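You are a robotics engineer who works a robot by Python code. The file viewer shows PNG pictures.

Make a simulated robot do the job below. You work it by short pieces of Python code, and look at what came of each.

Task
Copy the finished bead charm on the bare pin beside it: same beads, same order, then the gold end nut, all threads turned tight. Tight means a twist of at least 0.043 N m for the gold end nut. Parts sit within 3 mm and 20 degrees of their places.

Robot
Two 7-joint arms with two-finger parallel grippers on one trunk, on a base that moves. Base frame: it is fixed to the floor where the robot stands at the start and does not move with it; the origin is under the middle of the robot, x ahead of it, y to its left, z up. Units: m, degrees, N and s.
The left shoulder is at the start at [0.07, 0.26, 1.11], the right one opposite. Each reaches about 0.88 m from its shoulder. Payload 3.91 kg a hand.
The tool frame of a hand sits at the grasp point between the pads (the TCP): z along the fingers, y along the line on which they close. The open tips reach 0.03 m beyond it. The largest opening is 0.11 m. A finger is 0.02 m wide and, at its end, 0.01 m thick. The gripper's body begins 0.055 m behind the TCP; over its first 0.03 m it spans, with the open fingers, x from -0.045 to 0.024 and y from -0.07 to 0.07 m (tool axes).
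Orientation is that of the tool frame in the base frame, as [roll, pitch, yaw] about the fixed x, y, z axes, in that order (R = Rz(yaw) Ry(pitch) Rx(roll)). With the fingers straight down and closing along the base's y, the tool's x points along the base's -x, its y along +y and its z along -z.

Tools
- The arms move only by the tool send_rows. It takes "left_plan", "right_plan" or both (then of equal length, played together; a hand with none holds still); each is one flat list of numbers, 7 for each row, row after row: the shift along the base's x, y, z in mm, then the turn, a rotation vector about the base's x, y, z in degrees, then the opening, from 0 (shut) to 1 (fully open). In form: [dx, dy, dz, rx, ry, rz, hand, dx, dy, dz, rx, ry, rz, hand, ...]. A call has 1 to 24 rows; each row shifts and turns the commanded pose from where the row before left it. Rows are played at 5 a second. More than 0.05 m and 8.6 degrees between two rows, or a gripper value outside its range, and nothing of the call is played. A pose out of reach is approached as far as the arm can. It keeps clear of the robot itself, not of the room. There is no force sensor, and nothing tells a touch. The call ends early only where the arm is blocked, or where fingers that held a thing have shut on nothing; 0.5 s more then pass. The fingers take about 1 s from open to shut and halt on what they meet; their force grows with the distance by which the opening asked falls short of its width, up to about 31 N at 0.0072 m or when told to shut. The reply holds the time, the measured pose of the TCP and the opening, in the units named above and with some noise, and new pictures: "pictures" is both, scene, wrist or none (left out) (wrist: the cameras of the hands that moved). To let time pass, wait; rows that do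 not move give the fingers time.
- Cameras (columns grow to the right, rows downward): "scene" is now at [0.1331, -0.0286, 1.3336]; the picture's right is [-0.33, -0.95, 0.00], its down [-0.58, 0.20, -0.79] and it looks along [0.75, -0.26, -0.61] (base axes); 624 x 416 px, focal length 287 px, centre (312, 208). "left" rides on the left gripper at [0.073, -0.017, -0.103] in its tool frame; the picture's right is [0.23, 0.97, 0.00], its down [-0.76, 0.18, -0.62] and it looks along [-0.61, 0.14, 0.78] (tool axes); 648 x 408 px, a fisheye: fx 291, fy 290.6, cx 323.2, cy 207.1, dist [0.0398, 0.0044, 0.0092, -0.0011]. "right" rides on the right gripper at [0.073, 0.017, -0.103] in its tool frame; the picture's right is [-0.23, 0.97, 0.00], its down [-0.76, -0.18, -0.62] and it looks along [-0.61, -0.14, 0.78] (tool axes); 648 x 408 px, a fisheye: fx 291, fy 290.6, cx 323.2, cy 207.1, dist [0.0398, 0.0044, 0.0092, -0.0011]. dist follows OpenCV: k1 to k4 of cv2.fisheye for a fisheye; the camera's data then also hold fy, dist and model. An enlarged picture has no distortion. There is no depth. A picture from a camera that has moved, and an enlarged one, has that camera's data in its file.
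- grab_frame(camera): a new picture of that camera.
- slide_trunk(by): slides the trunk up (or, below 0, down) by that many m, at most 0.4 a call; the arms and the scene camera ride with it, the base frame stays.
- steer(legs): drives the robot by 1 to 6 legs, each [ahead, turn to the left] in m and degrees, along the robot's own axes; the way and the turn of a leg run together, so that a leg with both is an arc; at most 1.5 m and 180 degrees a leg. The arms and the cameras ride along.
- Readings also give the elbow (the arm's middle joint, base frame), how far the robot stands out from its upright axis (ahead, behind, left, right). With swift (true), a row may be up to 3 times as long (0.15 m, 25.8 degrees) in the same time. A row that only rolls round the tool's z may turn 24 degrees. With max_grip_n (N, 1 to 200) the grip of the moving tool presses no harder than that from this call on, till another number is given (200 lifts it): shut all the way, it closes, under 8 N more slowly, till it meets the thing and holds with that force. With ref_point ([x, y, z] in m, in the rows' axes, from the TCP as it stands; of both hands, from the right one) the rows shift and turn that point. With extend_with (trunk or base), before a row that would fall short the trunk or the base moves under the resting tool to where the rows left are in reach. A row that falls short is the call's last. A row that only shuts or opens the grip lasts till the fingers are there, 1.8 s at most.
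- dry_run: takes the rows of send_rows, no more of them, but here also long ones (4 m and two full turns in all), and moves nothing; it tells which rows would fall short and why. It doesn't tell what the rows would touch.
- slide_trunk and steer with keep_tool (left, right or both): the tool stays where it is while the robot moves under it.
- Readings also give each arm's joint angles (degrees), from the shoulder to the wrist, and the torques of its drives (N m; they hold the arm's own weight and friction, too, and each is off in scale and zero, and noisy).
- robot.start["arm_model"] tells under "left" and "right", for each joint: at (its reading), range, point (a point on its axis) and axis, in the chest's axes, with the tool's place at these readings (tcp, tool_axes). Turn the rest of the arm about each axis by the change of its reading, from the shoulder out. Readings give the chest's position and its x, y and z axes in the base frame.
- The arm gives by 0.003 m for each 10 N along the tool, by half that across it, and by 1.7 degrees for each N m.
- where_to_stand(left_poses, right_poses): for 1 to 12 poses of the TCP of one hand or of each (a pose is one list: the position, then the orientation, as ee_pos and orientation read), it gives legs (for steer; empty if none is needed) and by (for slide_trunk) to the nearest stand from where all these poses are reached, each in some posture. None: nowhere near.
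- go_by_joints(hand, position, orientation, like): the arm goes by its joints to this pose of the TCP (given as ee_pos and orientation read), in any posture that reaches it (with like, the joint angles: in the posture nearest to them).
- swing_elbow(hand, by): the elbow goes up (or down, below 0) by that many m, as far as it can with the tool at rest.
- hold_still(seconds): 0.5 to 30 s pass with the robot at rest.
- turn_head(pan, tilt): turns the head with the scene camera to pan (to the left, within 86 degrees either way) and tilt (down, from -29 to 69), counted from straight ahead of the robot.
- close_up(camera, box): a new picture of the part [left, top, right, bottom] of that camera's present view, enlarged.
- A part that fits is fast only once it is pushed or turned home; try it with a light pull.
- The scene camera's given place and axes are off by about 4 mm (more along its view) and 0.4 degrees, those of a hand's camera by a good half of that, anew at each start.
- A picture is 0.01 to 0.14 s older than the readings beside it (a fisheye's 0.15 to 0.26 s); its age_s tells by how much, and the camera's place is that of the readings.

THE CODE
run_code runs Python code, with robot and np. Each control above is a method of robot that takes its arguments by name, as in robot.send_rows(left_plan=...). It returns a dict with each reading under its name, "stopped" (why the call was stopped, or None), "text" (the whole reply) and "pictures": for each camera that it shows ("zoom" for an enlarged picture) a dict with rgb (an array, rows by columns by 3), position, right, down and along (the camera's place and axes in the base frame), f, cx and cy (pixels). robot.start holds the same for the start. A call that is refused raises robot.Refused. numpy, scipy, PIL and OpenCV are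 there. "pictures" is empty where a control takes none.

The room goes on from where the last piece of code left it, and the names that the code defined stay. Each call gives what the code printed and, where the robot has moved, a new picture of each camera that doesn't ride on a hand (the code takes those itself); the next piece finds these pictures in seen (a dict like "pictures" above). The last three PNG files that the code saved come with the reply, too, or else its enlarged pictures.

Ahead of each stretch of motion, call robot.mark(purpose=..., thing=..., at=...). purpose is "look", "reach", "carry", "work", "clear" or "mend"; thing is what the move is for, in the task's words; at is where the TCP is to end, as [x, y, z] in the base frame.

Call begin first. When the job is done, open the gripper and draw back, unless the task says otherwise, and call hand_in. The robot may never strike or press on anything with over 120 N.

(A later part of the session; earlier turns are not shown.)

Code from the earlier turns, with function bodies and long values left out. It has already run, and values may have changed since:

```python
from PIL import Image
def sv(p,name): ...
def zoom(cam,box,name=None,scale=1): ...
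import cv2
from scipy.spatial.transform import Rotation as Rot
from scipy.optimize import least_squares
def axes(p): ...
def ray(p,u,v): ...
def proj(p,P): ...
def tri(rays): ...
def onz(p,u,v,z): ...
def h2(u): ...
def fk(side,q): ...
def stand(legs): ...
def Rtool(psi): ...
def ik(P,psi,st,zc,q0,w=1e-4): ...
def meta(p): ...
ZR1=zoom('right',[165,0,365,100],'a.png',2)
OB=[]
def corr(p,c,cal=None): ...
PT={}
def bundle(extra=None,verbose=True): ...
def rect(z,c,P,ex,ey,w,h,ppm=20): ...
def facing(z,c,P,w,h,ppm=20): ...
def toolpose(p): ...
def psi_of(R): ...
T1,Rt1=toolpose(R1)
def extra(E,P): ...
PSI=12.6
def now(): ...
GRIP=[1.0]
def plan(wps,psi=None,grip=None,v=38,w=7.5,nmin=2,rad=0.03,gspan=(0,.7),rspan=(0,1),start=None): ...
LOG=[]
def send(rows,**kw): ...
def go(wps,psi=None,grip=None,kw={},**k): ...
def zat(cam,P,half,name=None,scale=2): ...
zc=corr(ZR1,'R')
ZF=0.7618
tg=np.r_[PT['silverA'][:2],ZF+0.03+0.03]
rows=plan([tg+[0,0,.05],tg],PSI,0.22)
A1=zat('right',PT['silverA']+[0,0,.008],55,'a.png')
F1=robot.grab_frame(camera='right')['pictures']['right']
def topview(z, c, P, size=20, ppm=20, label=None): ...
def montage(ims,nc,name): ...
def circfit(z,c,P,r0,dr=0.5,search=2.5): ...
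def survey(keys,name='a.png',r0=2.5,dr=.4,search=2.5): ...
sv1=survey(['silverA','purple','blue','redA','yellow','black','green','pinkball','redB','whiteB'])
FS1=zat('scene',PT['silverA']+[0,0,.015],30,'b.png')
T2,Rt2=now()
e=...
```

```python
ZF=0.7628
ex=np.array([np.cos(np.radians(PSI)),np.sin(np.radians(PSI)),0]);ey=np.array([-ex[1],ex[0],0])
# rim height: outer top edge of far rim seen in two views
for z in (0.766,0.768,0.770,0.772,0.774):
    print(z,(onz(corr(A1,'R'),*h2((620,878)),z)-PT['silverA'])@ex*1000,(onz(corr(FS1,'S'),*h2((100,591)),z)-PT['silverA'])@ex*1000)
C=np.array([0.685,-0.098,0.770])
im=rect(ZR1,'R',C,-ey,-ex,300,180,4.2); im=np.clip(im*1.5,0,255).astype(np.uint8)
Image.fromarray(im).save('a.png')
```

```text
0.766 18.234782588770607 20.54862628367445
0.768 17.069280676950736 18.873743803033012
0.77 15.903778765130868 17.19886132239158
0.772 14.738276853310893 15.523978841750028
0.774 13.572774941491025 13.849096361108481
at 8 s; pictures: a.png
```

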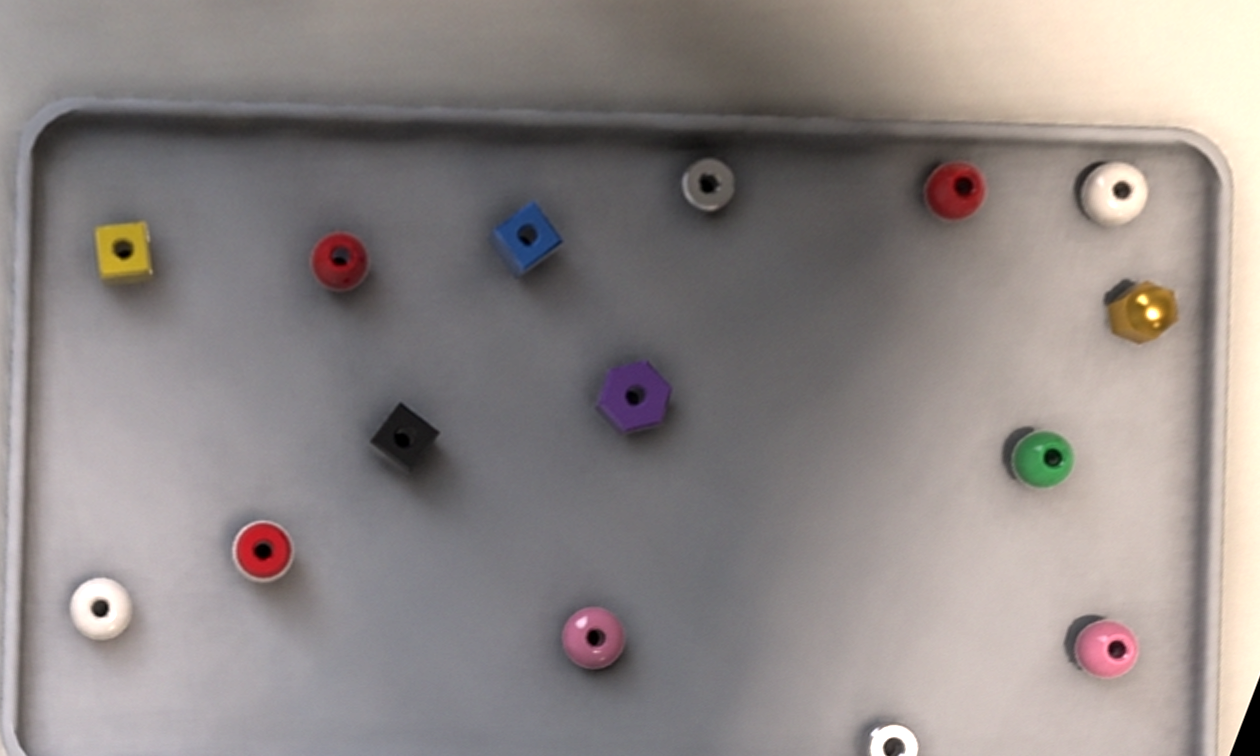

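```python
YOFF=0.0005
tg=PT['silverA']-Rtool(PSI)@[-.002,YOFF,0]; tg[2]=ZF+.0312
go([tg],PSI,v=12)
A2=zat('right',PT['silverA'],55,'a.png')
FS2=zat('scene',PT['silverA']+[0,0,.005],22,'b.png')
sv2=survey(['silverA','purple','blue','redA','yellow','green','redB','whiteB'],'c.png',r0=2.2,dr=.15,search=2)
```

```text
rows 4 stop None t 9.2 T [ 0.7332 -0.1047  0.7932] psi 12.52 tilt [ 0.2  -0.04] ee [0.734, -0.105, 0.7951] gap 0.0238 
   q [103.2, 55.6, -121.8, 105.8, -68.1, 1.4, 155.2] tq [12.42, -1.89, 8.99, -0.11, 0.11, 0.09, 0.11] chest z 1.1108
   err mm [ 0.29  2.54 -0.84]
silverA [-1.79  2.04  0.  ] 2.33
purple [-1.17  1.89  0.  ] 2.19
blue [-1.6   1.69  0.  ] 2.17
redA [-1.29  1.5   0.  ] 2.19
yellow [-1.6   1.46  0.  ] 2.17
green [-1.08  2.14  0.  ] 2.39
redB [0.52 1.29 0.  ] 1.91
whiteB [1.06 1.15 0.  ] 2.25
at 9 s; pictures: scene, a.png, b.png, c.png
```

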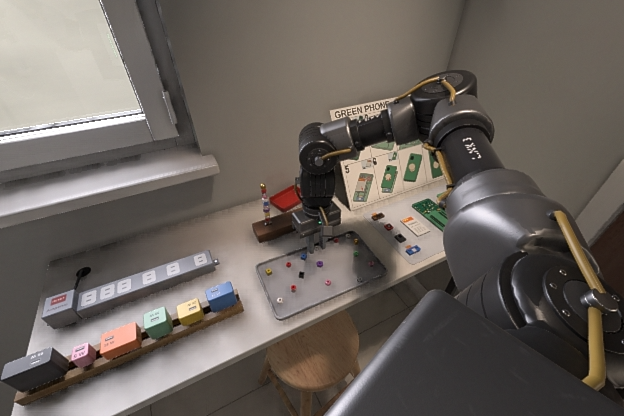

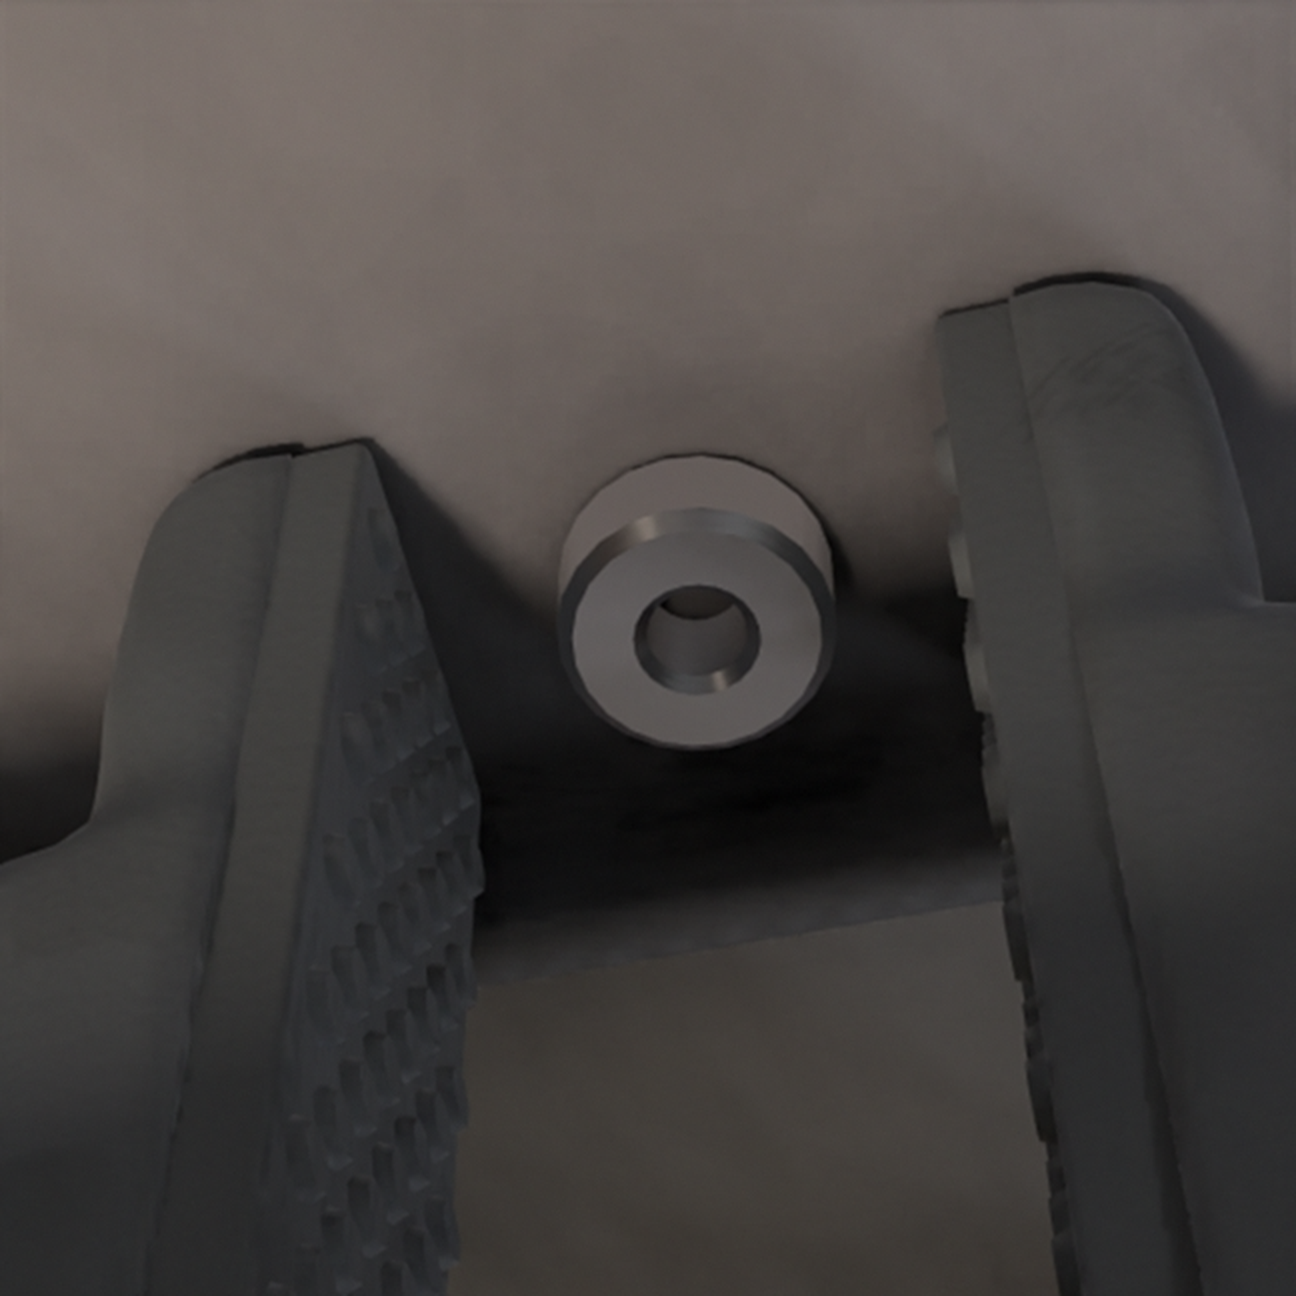

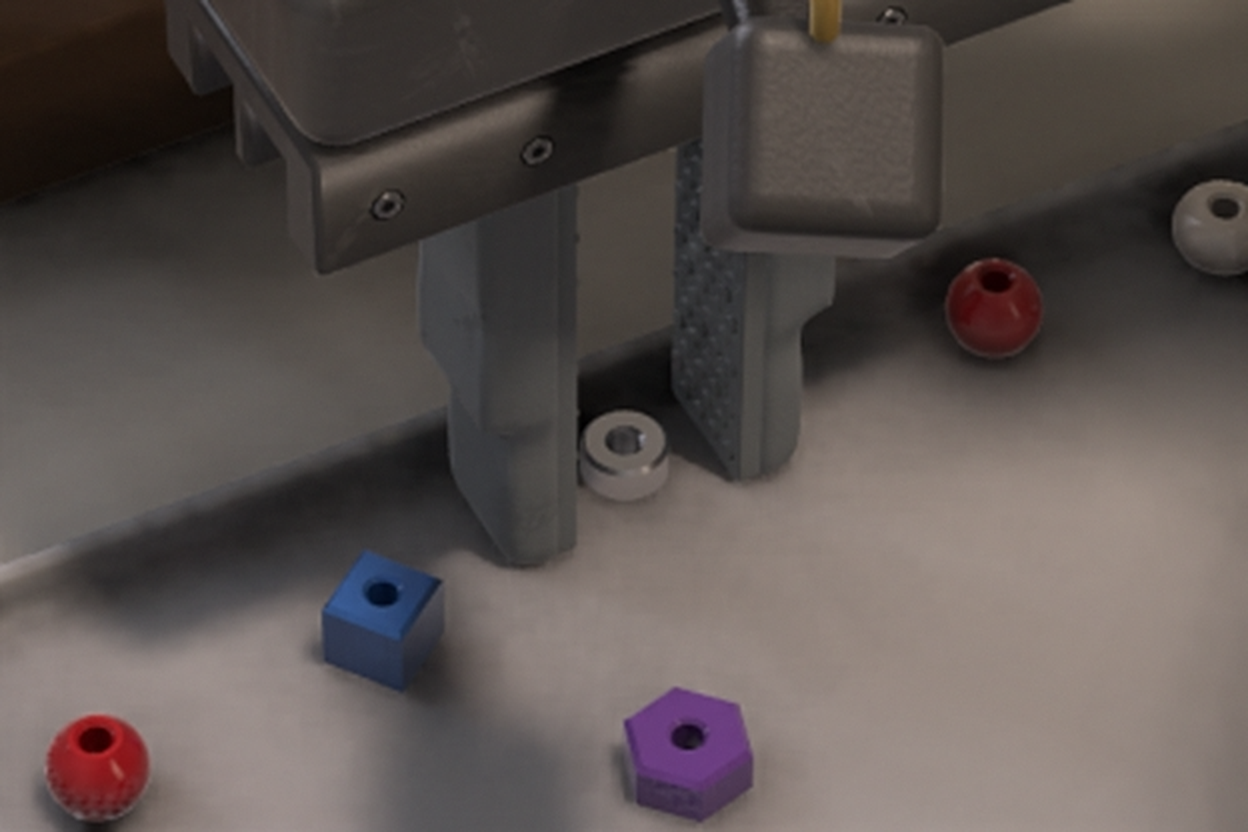

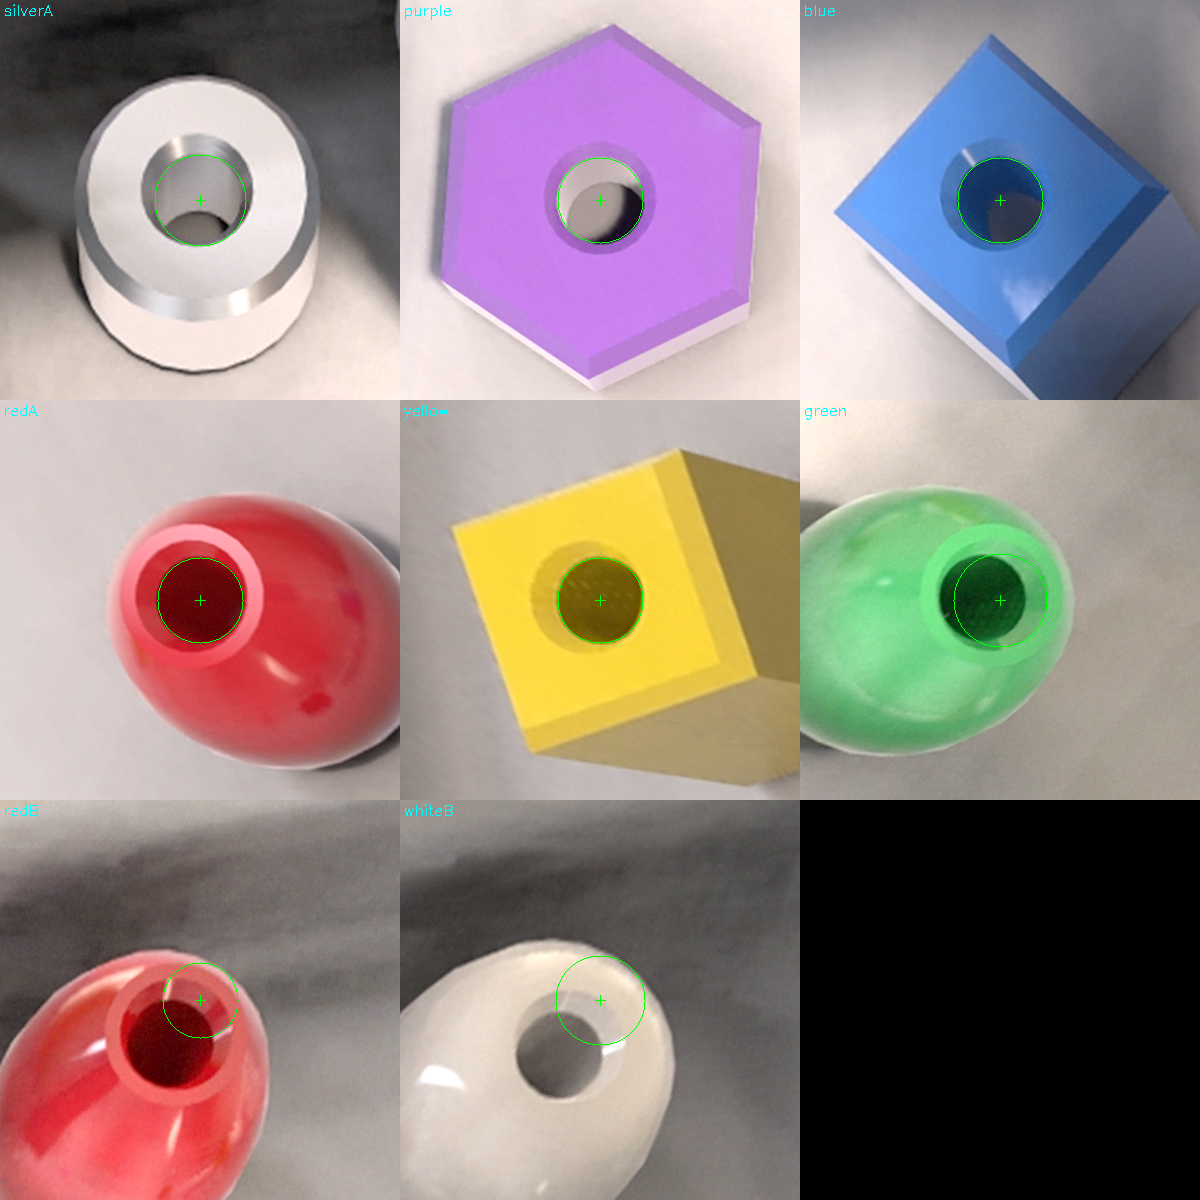

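```python
def holefit(z,c,P,search=3.5):
    # two rings: bore r=2.2 at P, chamfer rim r=2.8 0.6 mm above
    ppm=20;size=2*(2.8+search+1); im=rect(z,c,P,[0,-1,0],[-1,0,0],size,size,ppm).astype(np.float32)
    im=cv2.GaussianBlur(np.log(im+25),(0,0),1.5); gx=cv2.Sobel(im,-1,1,0);gy=cv2.Sobel(im,-1,0,1); m=im.shape[0]/2; sc=im.shape[0]/size
    zc=corr(z,c); o=(onz(zc,*proj(zc,np.array(P)+[0,0,.0006]),P[2])-P)*1000; o=np.array([-o[1],-o[0]])
    an=np.linspace(0,2*np.pi,60,endpoint=False);cs,sn=np.r_[np.cos(an),np.cos(an)],np.r_[np.sin(an),np.sin(an)]
    rr=np.r_[[2.2]*60,[2.8]*60];dx=rr*cs+np.r_[[0]*60,[o[0]]*60];dy=rr*sn+np.r_[[0]*60,[o[1]]*60]
    def score(C):
        X=(m+sc*(C[:,0:1]+dx)).astype(np.float32);Y=(m+sc*(C[:,1:2]+dy)).astype(np.float32)
        a,b=cv2.remap(gx,X,Y,cv2.INTER_LINEAR),cv2.remap(gy,X,Y,cv2.INTER_LINEAR)
        g=np.linalg.norm(a*cs[:,None]+b*sn[:,None],axis=2);t=np.linalg.norm(-a*sn[:,None]+b*cs[:,None],axis=2)
        return (np.sqrt(g)-np.sqrt(t)).mean(1)
    g=np.arange(-search,search+.01,.08);C=np.array(np.meshgrid(g,g)).reshape(2,-1).T
    b=C[score(C).argmax()]
    g=np.arange(-.1,.101,.01);C=b+np.array(np.meshgrid(g,g)).reshape(2,-1).T;s=score(C);b=C[s.argmax()]
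    return np.array(P)+[-b[1]*1e-3,-b[0]*1e-3,0],s.max()
def survey(keys,name='a.png',cam='right',search=4,half=40):
    out={};ims=[];c=cam[0].upper(); p=corr(robot.grab_frame(camera=cam)['pictures'][cam],c)
    for k in keys:
        u=proj(p,PT[k])
        if not(20<u[0]<620 and 4<u[1]<400): continue
        z=zat(cam,PT[k],half); Q,s=holefit(z,c,PT[k],search); out[k]=(z,tuple(proj(corr(z,c),Q)),s)
        im=topview(z,c,Q,16,16,label=k); cv2.circle(im,(128,128),35,(0,255,0),1); ims.append(im); print('  ',k,((Q-PT[k])*1000).round(2)[:2],round(float(s),2))
    if name and ims: montage(ims,5,name)
    return out
def pnp(obs,c='R',verbose=True,sig=(1.5,.2)):
    # obs: list of (zoom,uv,P); returns corrected tool pose
    T,R=toolpose(obs[0][0]); D=[];
    for z,u,P in obs:
        o,d=ray(corr(z,c),*u); D.append((R.T@(o-T),R.T@d,np.array(P)))
    def f(x):
        R2=Rot.from_rotvec(np.radians(x[3:])).as_matrix()@R;T2=T+x[:3]*1e-3
        return np.r_[np.concatenate([np.cross(P-T2-R2@o,R2@d)*1000/.15 for o,d,P in D]),x[:3]/sig[0],x[3:]/sig[1]]
    s=least_squares(f,np.zeros(6),loss='soft_l1',f_scale=2);x=s.x
    R2=Rot.from_rotvec(np.radians(x[3:])).as_matrix()@R;T2=T+x[:3]*1e-3
    if verbose: print('pnp T',T2,'psi %.2f'%psi_of(R2),'tilt',np.degrees(R2[:2,2]).round(2),'corr',x.round(2),'res',(np.linalg.norm(s.fun[:-6].reshape(-1,3),axis=1)*.15).round(2))
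    return T2,R2
keys=['silverA','purple','blue','redA','yellow','green','redB','whiteB']
sv2=survey(keys,'c.png')
pnp([(o[1],o[3],PT[o[2]]) for o in OB if o[2] in keys and o[1] is sv1[o[2]][0]])
T3,R3=pnp([(z,u,PT[k]) for k,(z,u,s) in sv2.items()])
print('cmd',LOG[-1][0].sum(0)); print(meta(FS2)); print(LOG[-2][1]['text']);print(LOG[-1][1]['text'])
print('bead in tool',R3.T@(PT['silverA']-T3)*1000)
send([[0,0,0,0,0,0,0]],max_grip_n=12)
sv3=survey(keys,'c.png')
T4,R4=pnp([(z,u,PT[k]) for k,(z,u,s) in sv3.items() if k!='silverA'])
A3=zat('right',PT['silverA'],55,'a.png',1)
```

```text
silverA [-1.69  2.21] 0.63
   purple [-1.19  1.89] 0.65
   blue [-1.61  1.7 ] 0.63
   redA [-1.29  1.52] 0.99
   yellow [-1.61  1.47] 0.78
   green [-0.97  3.04] 0.7
   redB [-1.62  2.81] 0.67
   whiteB [-1.68  3.19] 0.61
pnp T [ 0.7346 -0.1067  0.822 ] psi 12.70 tilt [-0.18  0.05] corr [ 0.05  0.07 -0.19 -0.    0.01  0.14] res [0.08 0.01 0.07 0.19 0.06 0.04 0.03 0.08]
pnp T [ 0.7342 -0.1068  0.7942] psi 12.33 tilt [ 0.22 -0.22] corr [ 0.97 -2.09  1.03 -0.18 -0.02 -0.18] res [0.09 0.05 0.12 0.18 0.11 0.05 0.07 0.05]
cmd [ -1.6334  -0.5607 -28.1808  -0.0531  -0.1675   0.0374   0.88  ]
{'position': array([0.2426, 0.0324, 1.3301]), 'right': array([-0.2546, -0.9671,  0.    ]), 'down': array([-0.6226,  0.1639, -0.7652]), 'along': array([ 0.74  , -0.1948, -0.6438]), 'f': 2716.3, 'cx': 269.5, 'cy': -154.1}
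clock: 8.0
left_ee_pos: [0.5121, 0.5237, 1.1214]
left_orientation: [-179.9, 0.0, -150.7]
left_finger_gap: 0.1103
left_joint angles: [134.0, 13.3, -129.3, 69.2, -83.9, 48.6, 133.3]
left_joint torques: [21.8, -2.12, 5.4, -2.66, -0.36, -0.19, -0.06]
left_elbow: [0.2652, 0.4835, 1.3574]
right_ee_pos: [0.7347, -0.1066, 0.823]
right_orientation: [179.9, -0.2, -167.5]
right_finger_gap: 0.0238
right_joint angles: [109.7, 55.2, -125.8, 107.1, -68.3, 5.3, 156.2]
right_joint torques: [11.78, -3.5, 9.02, -1.26, 0.03, 0.18, 0.11]
right_elbow: [0.6501, -0.3085, 1.1719]
right joints allow a turn about the tool's z of: [10.0, -330.0]
trunk travel left (down, up): [-0.62, 0.32]
robot x, y, heading: [0.1157, 0.0312, 29.6]
stands out: [0.641, 0.284, 0.407, 0.638]
chest position: [0.1167, 0.0294, 1.109]
chest axes: [[0.8719, 0.4896, 0.0], [-0.4896, 0.8719, 0.0002], [0.0, -0.0002, 1.0]]
head pan, tilt: [-44.1, 40.1]
clock: 9.2
left_ee_pos: [0.5122, 0.5239, 1.1211]
left_orientation: [-179.9, 0.0, -150.7]
left_finger_gap: 0.1103
left_joint angles: [133.9, 13.4, -129.2, 69.4, -83.8, 48.4, 133.5]
left_joint torques: [21.82, -1.76, 5.02, -4.1, -0.26, -0.09, 0.01]
left_elbow: [0.2627, 0.4842, 1.3532]
right_ee_pos: [0.734, -0.105, 0.7951]
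right_orientation: [-179.8, 0.1, -167.4]
right_finger_gap: 0.0238
right_joint angles: [103.2, 55.6, -121.8, 105.8, -68.1, 1.4, 155.2]
right_joint torques: [12.42, -1.89, 8.99, -0.11, 0.11, 0.09, 0.11]
right_elbow: [0.6589, -0.3083, 1.1449]
right joints allow a turn about the tool's z of: [20.0, -330.0]
trunk travel left (down, up): [-0.62, 0.32]
robot x, y, heading: [0.1157, 0.0312, 29.6]
stands out: [0.641, 0.284, 0.408, 0.638]
chest position: [0.1162, 0.0296, 1.1108]
chest axes: [[0.8719, 0.4897, -0.0001], [-0.4897, 0.8719, 0.0001], [0.0002, -0.0001, 1.0]]
head pan, tilt: [-44.1, 40.1]
bead in tool [-0.5973  0.4534 25.8577]
rows 1 stop None t 10.4 T [ 0.7329 -0.1045  0.7934] psi 12.51 tilt [ 0.18 -0.04] ee [0.7336, -0.1048, 0.7954] gap 0.012 
   q [103.2, 55.6, -121.7, 105.9, -68.1, 1.4, 155.3] tq [11.85, -1.6, 9.16, -0.73, 0.11, 0.09, 0.04] chest z 1.1107
   silverA [-1.81  2.43] 0.67
   purple [-1.08  1.85] 0.65
   blue [-1.48  1.67] 0.64
   redA [-1.14  1.53] 1.01
   yellow [-1.46  1.48] 0.76
   green [-0.87  2.95] 0.69
   redB [-1.56  2.75] 0.67
   whiteB [-1.62  3.09] 0.59
pnp T [ 0.7337 -0.1066  0.7944] psi 12.34 tilt [ 0.21 -0.24] corr [ 0.86 -2.    0.97 -0.2  -0.03 -0.17] res [0.04 0.12 0.18 0.1  0.06 0.08 0.06]
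at 10 s; pictures: scene, c.png, a.png
```

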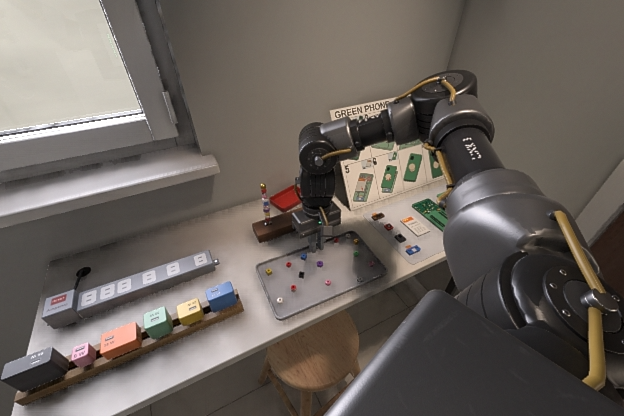

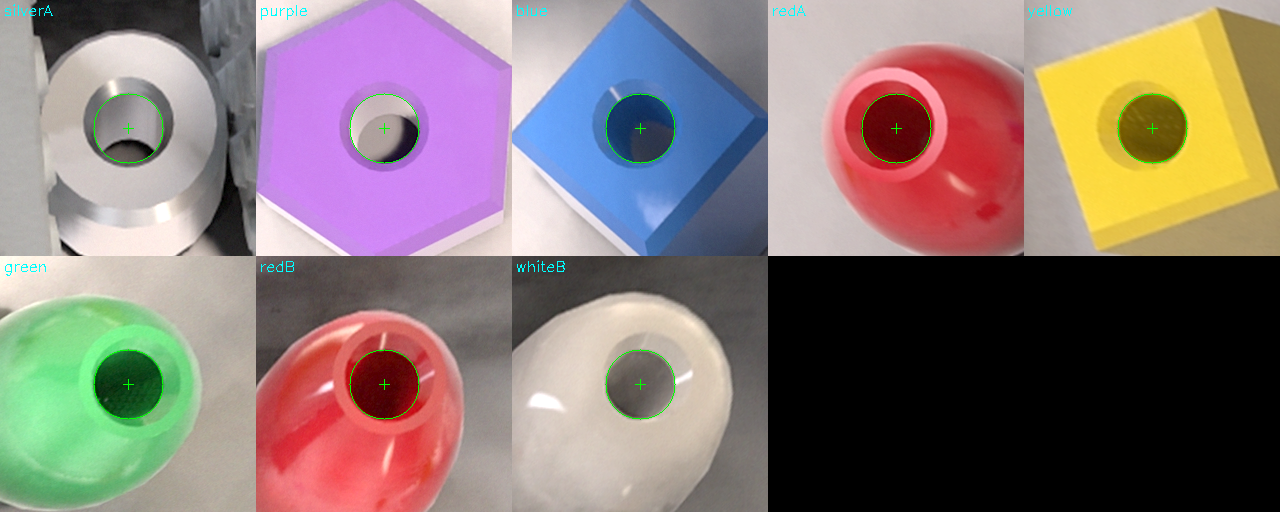

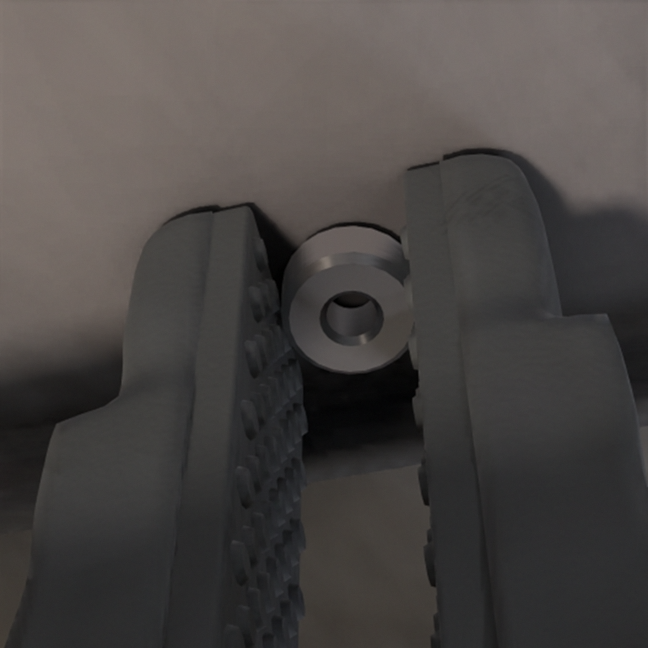

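```python
CMD=[T4.copy(),Rot.from_rotvec(np.radians([*(sum(l[0].sum(0) for l in LOG)[3:5]),0])).as_matrix()@Rtool(12.45)]
print(np.degrees(CMD[1][:2,2]))
def send(rows,**kw):
    rows=np.array(rows,float).reshape(-1,7); assert len(rows)<=24,len(rows)
    r=robot.send_rows(right_plan=[float(x) for x in rows.ravel()],**kw); GRIP[0]=rows[-1,6]
    for w in rows: CMD[0]=CMD[0]+w[:3]/1000; CMD[1]=Rot.from_rotvec(np.radians(w[3:6])).as_matrix()@CMD[1]
    T,R=now(); LOG.append((rows,r,T,R,CMD[0].copy(),CMD[1].copy()))
    print('rows',len(rows),'stop',r['stopped'],'t',r['clock'],'CMD',CMD[0],'%.1f'%psi_of(CMD[1]),'cam-cmd',((T-CMD[0])*1000).round(1),'psi %.2f'%psi_of(R),'tilt',np.degrees(R[:2,2]).round(2),'ee-cmd',((r['right_ee_pos']-CMD[0])*1000).round(1),'gap',r['right_finger_gap'],'\n   q',r['right_joint angles'],'tq',r['right_joint torques'],'chest z',r['chest position'][2])
    if r['stopped']: raise RuntimeError(r['text'])
    return r
def go(wps,psi=None,grip=None,kw={},**k):
    rows=plan(wps,psi,grip,start=tuple(CMD),**k)
    if len(rows)>5:
        t=robot.dry_run(right_plan=[float(x) for x in rows.ravel()])['text']
        if 'every row is in reach' not in t: raise RuntimeError(t)
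    return send(rows,**kw)
def mark(p,t,at): robot.mark(purpose=p,thing=t,at=[round(float(x),4) for x in at])
HOV=np.array([0.8555,-0.1027,0.9655])
mark('carry','silver spacer bead',[HOV[0],HOV[1],0.885])
go([CMD[0]+[0,0,.06],HOV+[-.05,0,.012],HOV],PSI,rad=.04)
def look_pin():
    W=zat('right',PT['tip']+[0,0,.008],45,'a.png'); S=zat('scene',PT['tip']+[0,0,.005],18,'b.png'); return W,S
W1,S1_=look_pin()
F2=robot.grab_frame(camera='right')['pictures']['right'];Image.fromarray(F2['rgb']).resize((1296,816),Image.LANCZOS).save('c.png')
```

```text
[ 0.2031 -0.0274]
rows 9 stop None t 12.6 CMD [ 0.8555 -0.1027  0.9655] 12.6 cam-cmd [ 3.8 -0.3 -1.4] psi 13.04 tilt [-0.03  0.12] ee-cmd [ 2.1 -1.4 -1.4] gap 0.012 
   q [121.1, 40.8, -132.3, 69.8, -78.7, 28.8, 129.5] tq [14.94, -4.21, 7.71, -3.93, 0.12, 0.06, 0.11] chest z 1.1096
at 13 s; pictures: scene, a.png, b.png, c.png
```

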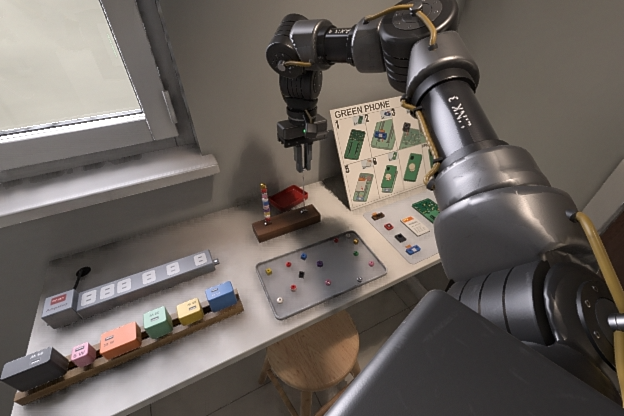

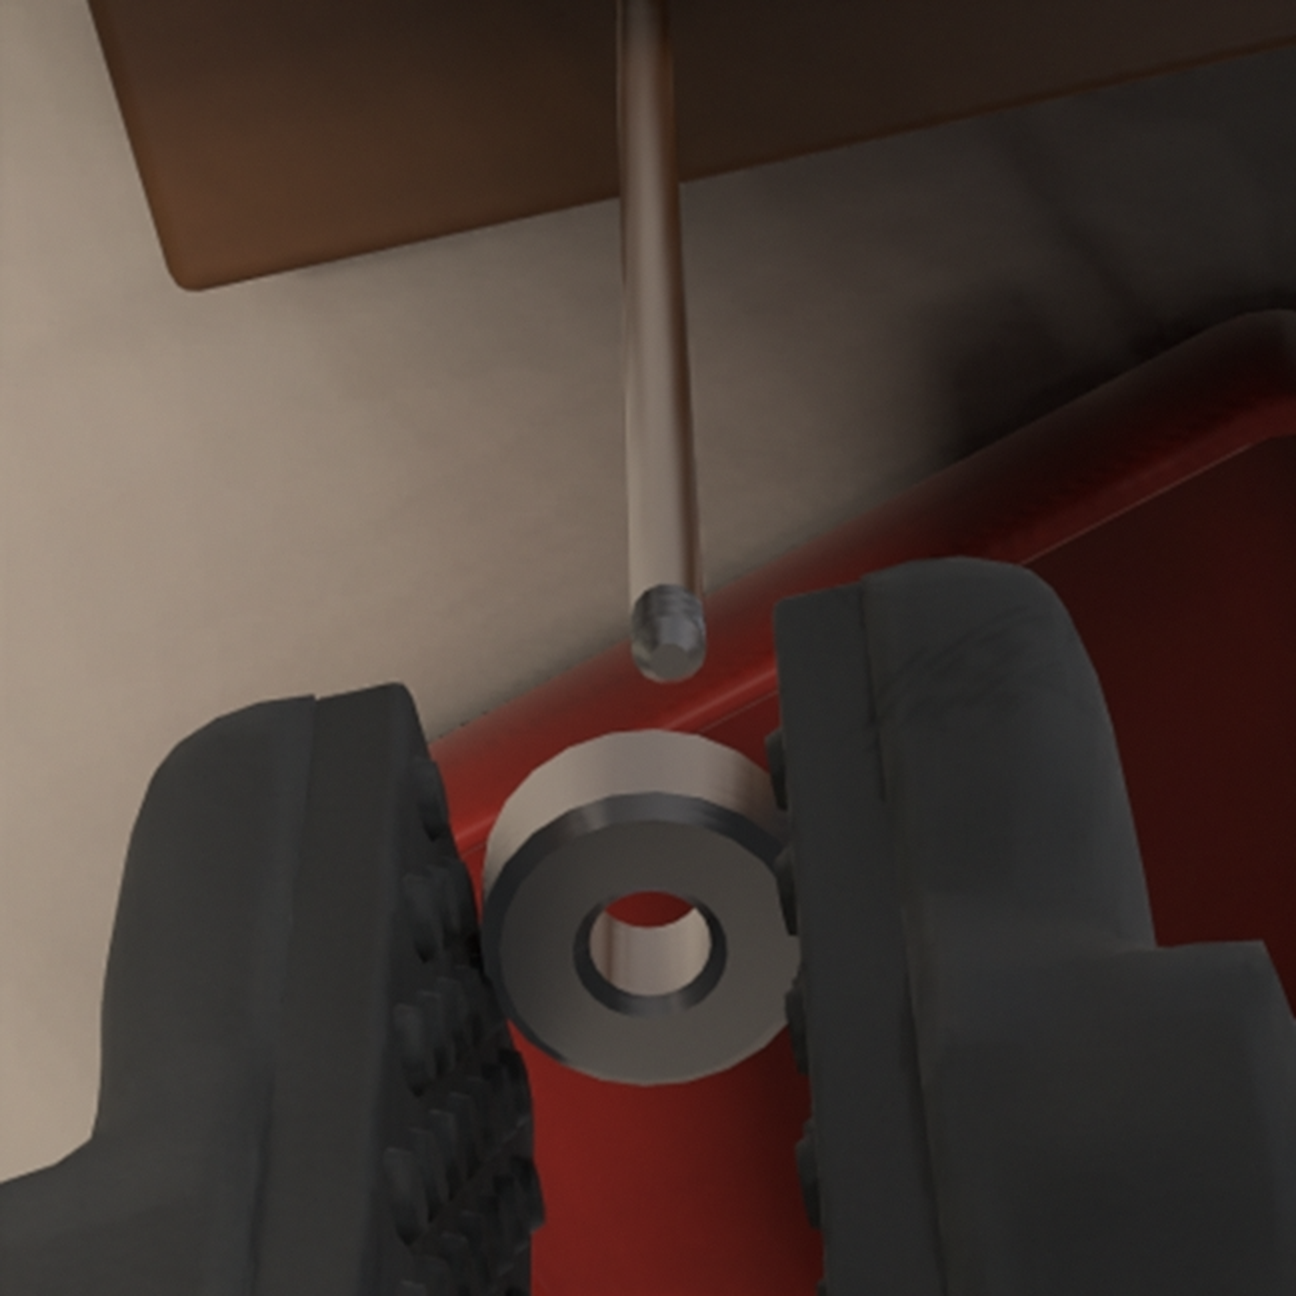

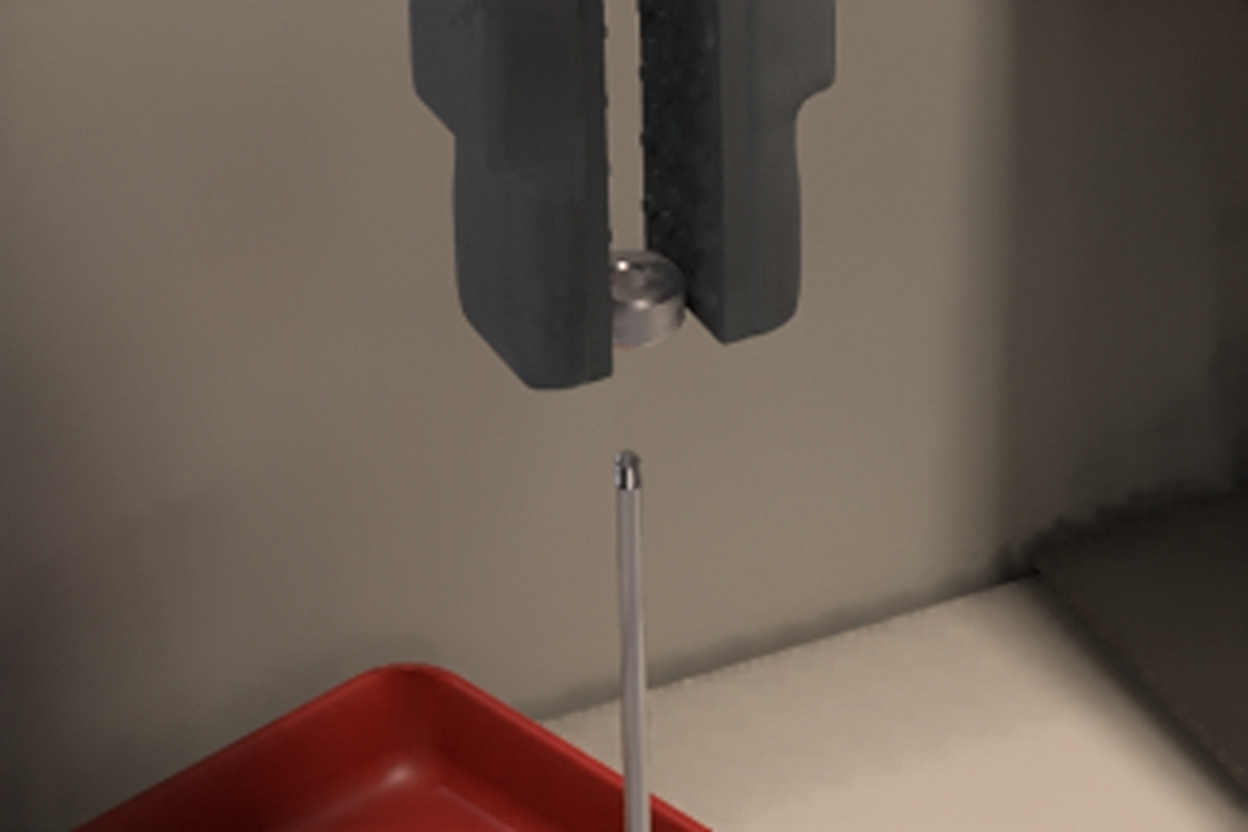

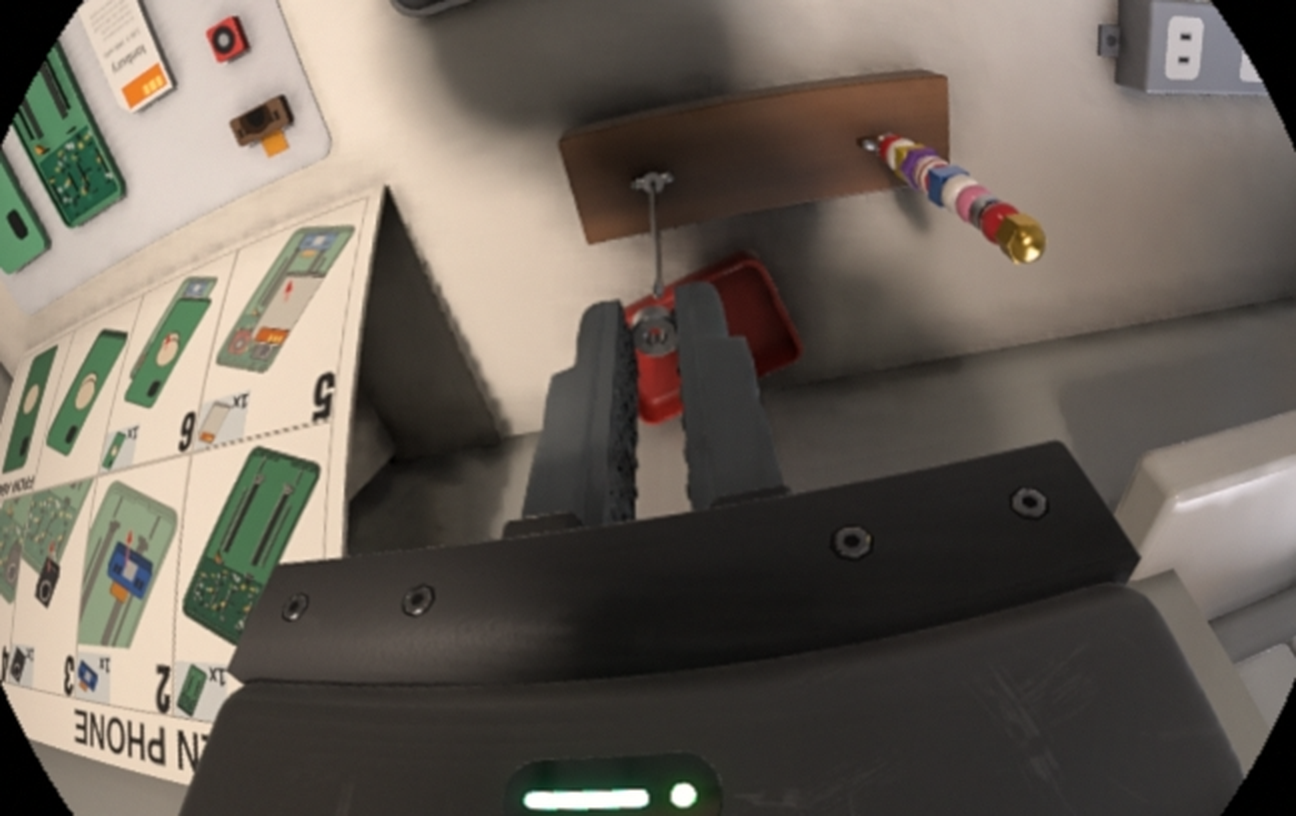

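```python
def tray_(z,u,c='R',ref=None):
    T,R=ref or toolpose(z); o,d=ray(corr(z,c),*u); return R.T@(o-T),R.T@d
def atz(r,z): return r[0]+r[1]*(z-r[0][2])/r[1][2]
ref=toolpose(W1)
fr=atz(tray_(W1,h2((402,682))),.0301);fl=atz(tray_(W1,h2((775,603))),.0301);print(fr*1000,fl*1000)
bt=R4.T@(onz(corr(sv3['silverA'][0],'R'),*sv3['silverA'][1],0.7683)-T4)
bt=atz(tray_(sv3['silverA'][0],sv3['silverA'][1]),T4[2]-PT['silverA'][2]);print('bead at grasp',bt*1000)
btop=atz(tray_(W1,h2((650,954))),bt[2]-.0006);print('bead top',btop*1000)
sh=[]
for P,u in ((fl,(612.5,376)),(fr,(725,344)),(btop,(627,280))):
    o,d=tray_(S1_,h2(u),'S',ref); v=P-o; sh.append(v-d*(v@d)); print(sh[-1]*1000)
o,d=tray_(S1_,h2((626.5,454)),'S',ref)
tp,e=tri([(o+np.mean(sh[:2],0),d),tray_(W1,h2((669,658)))]);print('tip in tool',tp*1000,e, 'tip-bead base',ref[1]@(tp-btop)*1000)
Image.fromarray(np.clip(facing(S1_,'S',PT['tip']+[0,0,.008],36,44,25)*1.8,0,255).astype(np.uint8)).save('a.png')
WB=zoom('right',[270,40,370,140],'b.png',2)
WM=zoom('right',[420,25,540,145],'c.png',2)
```

```text
[ 9.7454 -6.3143 30.1   ] [ 9.6627  7.4687 30.1   ]
bead at grasp [-0.6975  0.5063 26.0878]
bead top [-0.7353  0.4596 25.4878]
[-1.2979  1.1985 -1.0244]
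[-1.3114  1.3211 -0.9147]
[-1.293   1.2366 -1.0156]
tip in tool [-0.3398  1.4292 48.0228] [0.0001779443773532224, 0.00017794437735320663] tip-bead base [ -0.6155   0.9044 -22.5328]
at 13 s; pictures: a.png, b.png, c.png
```

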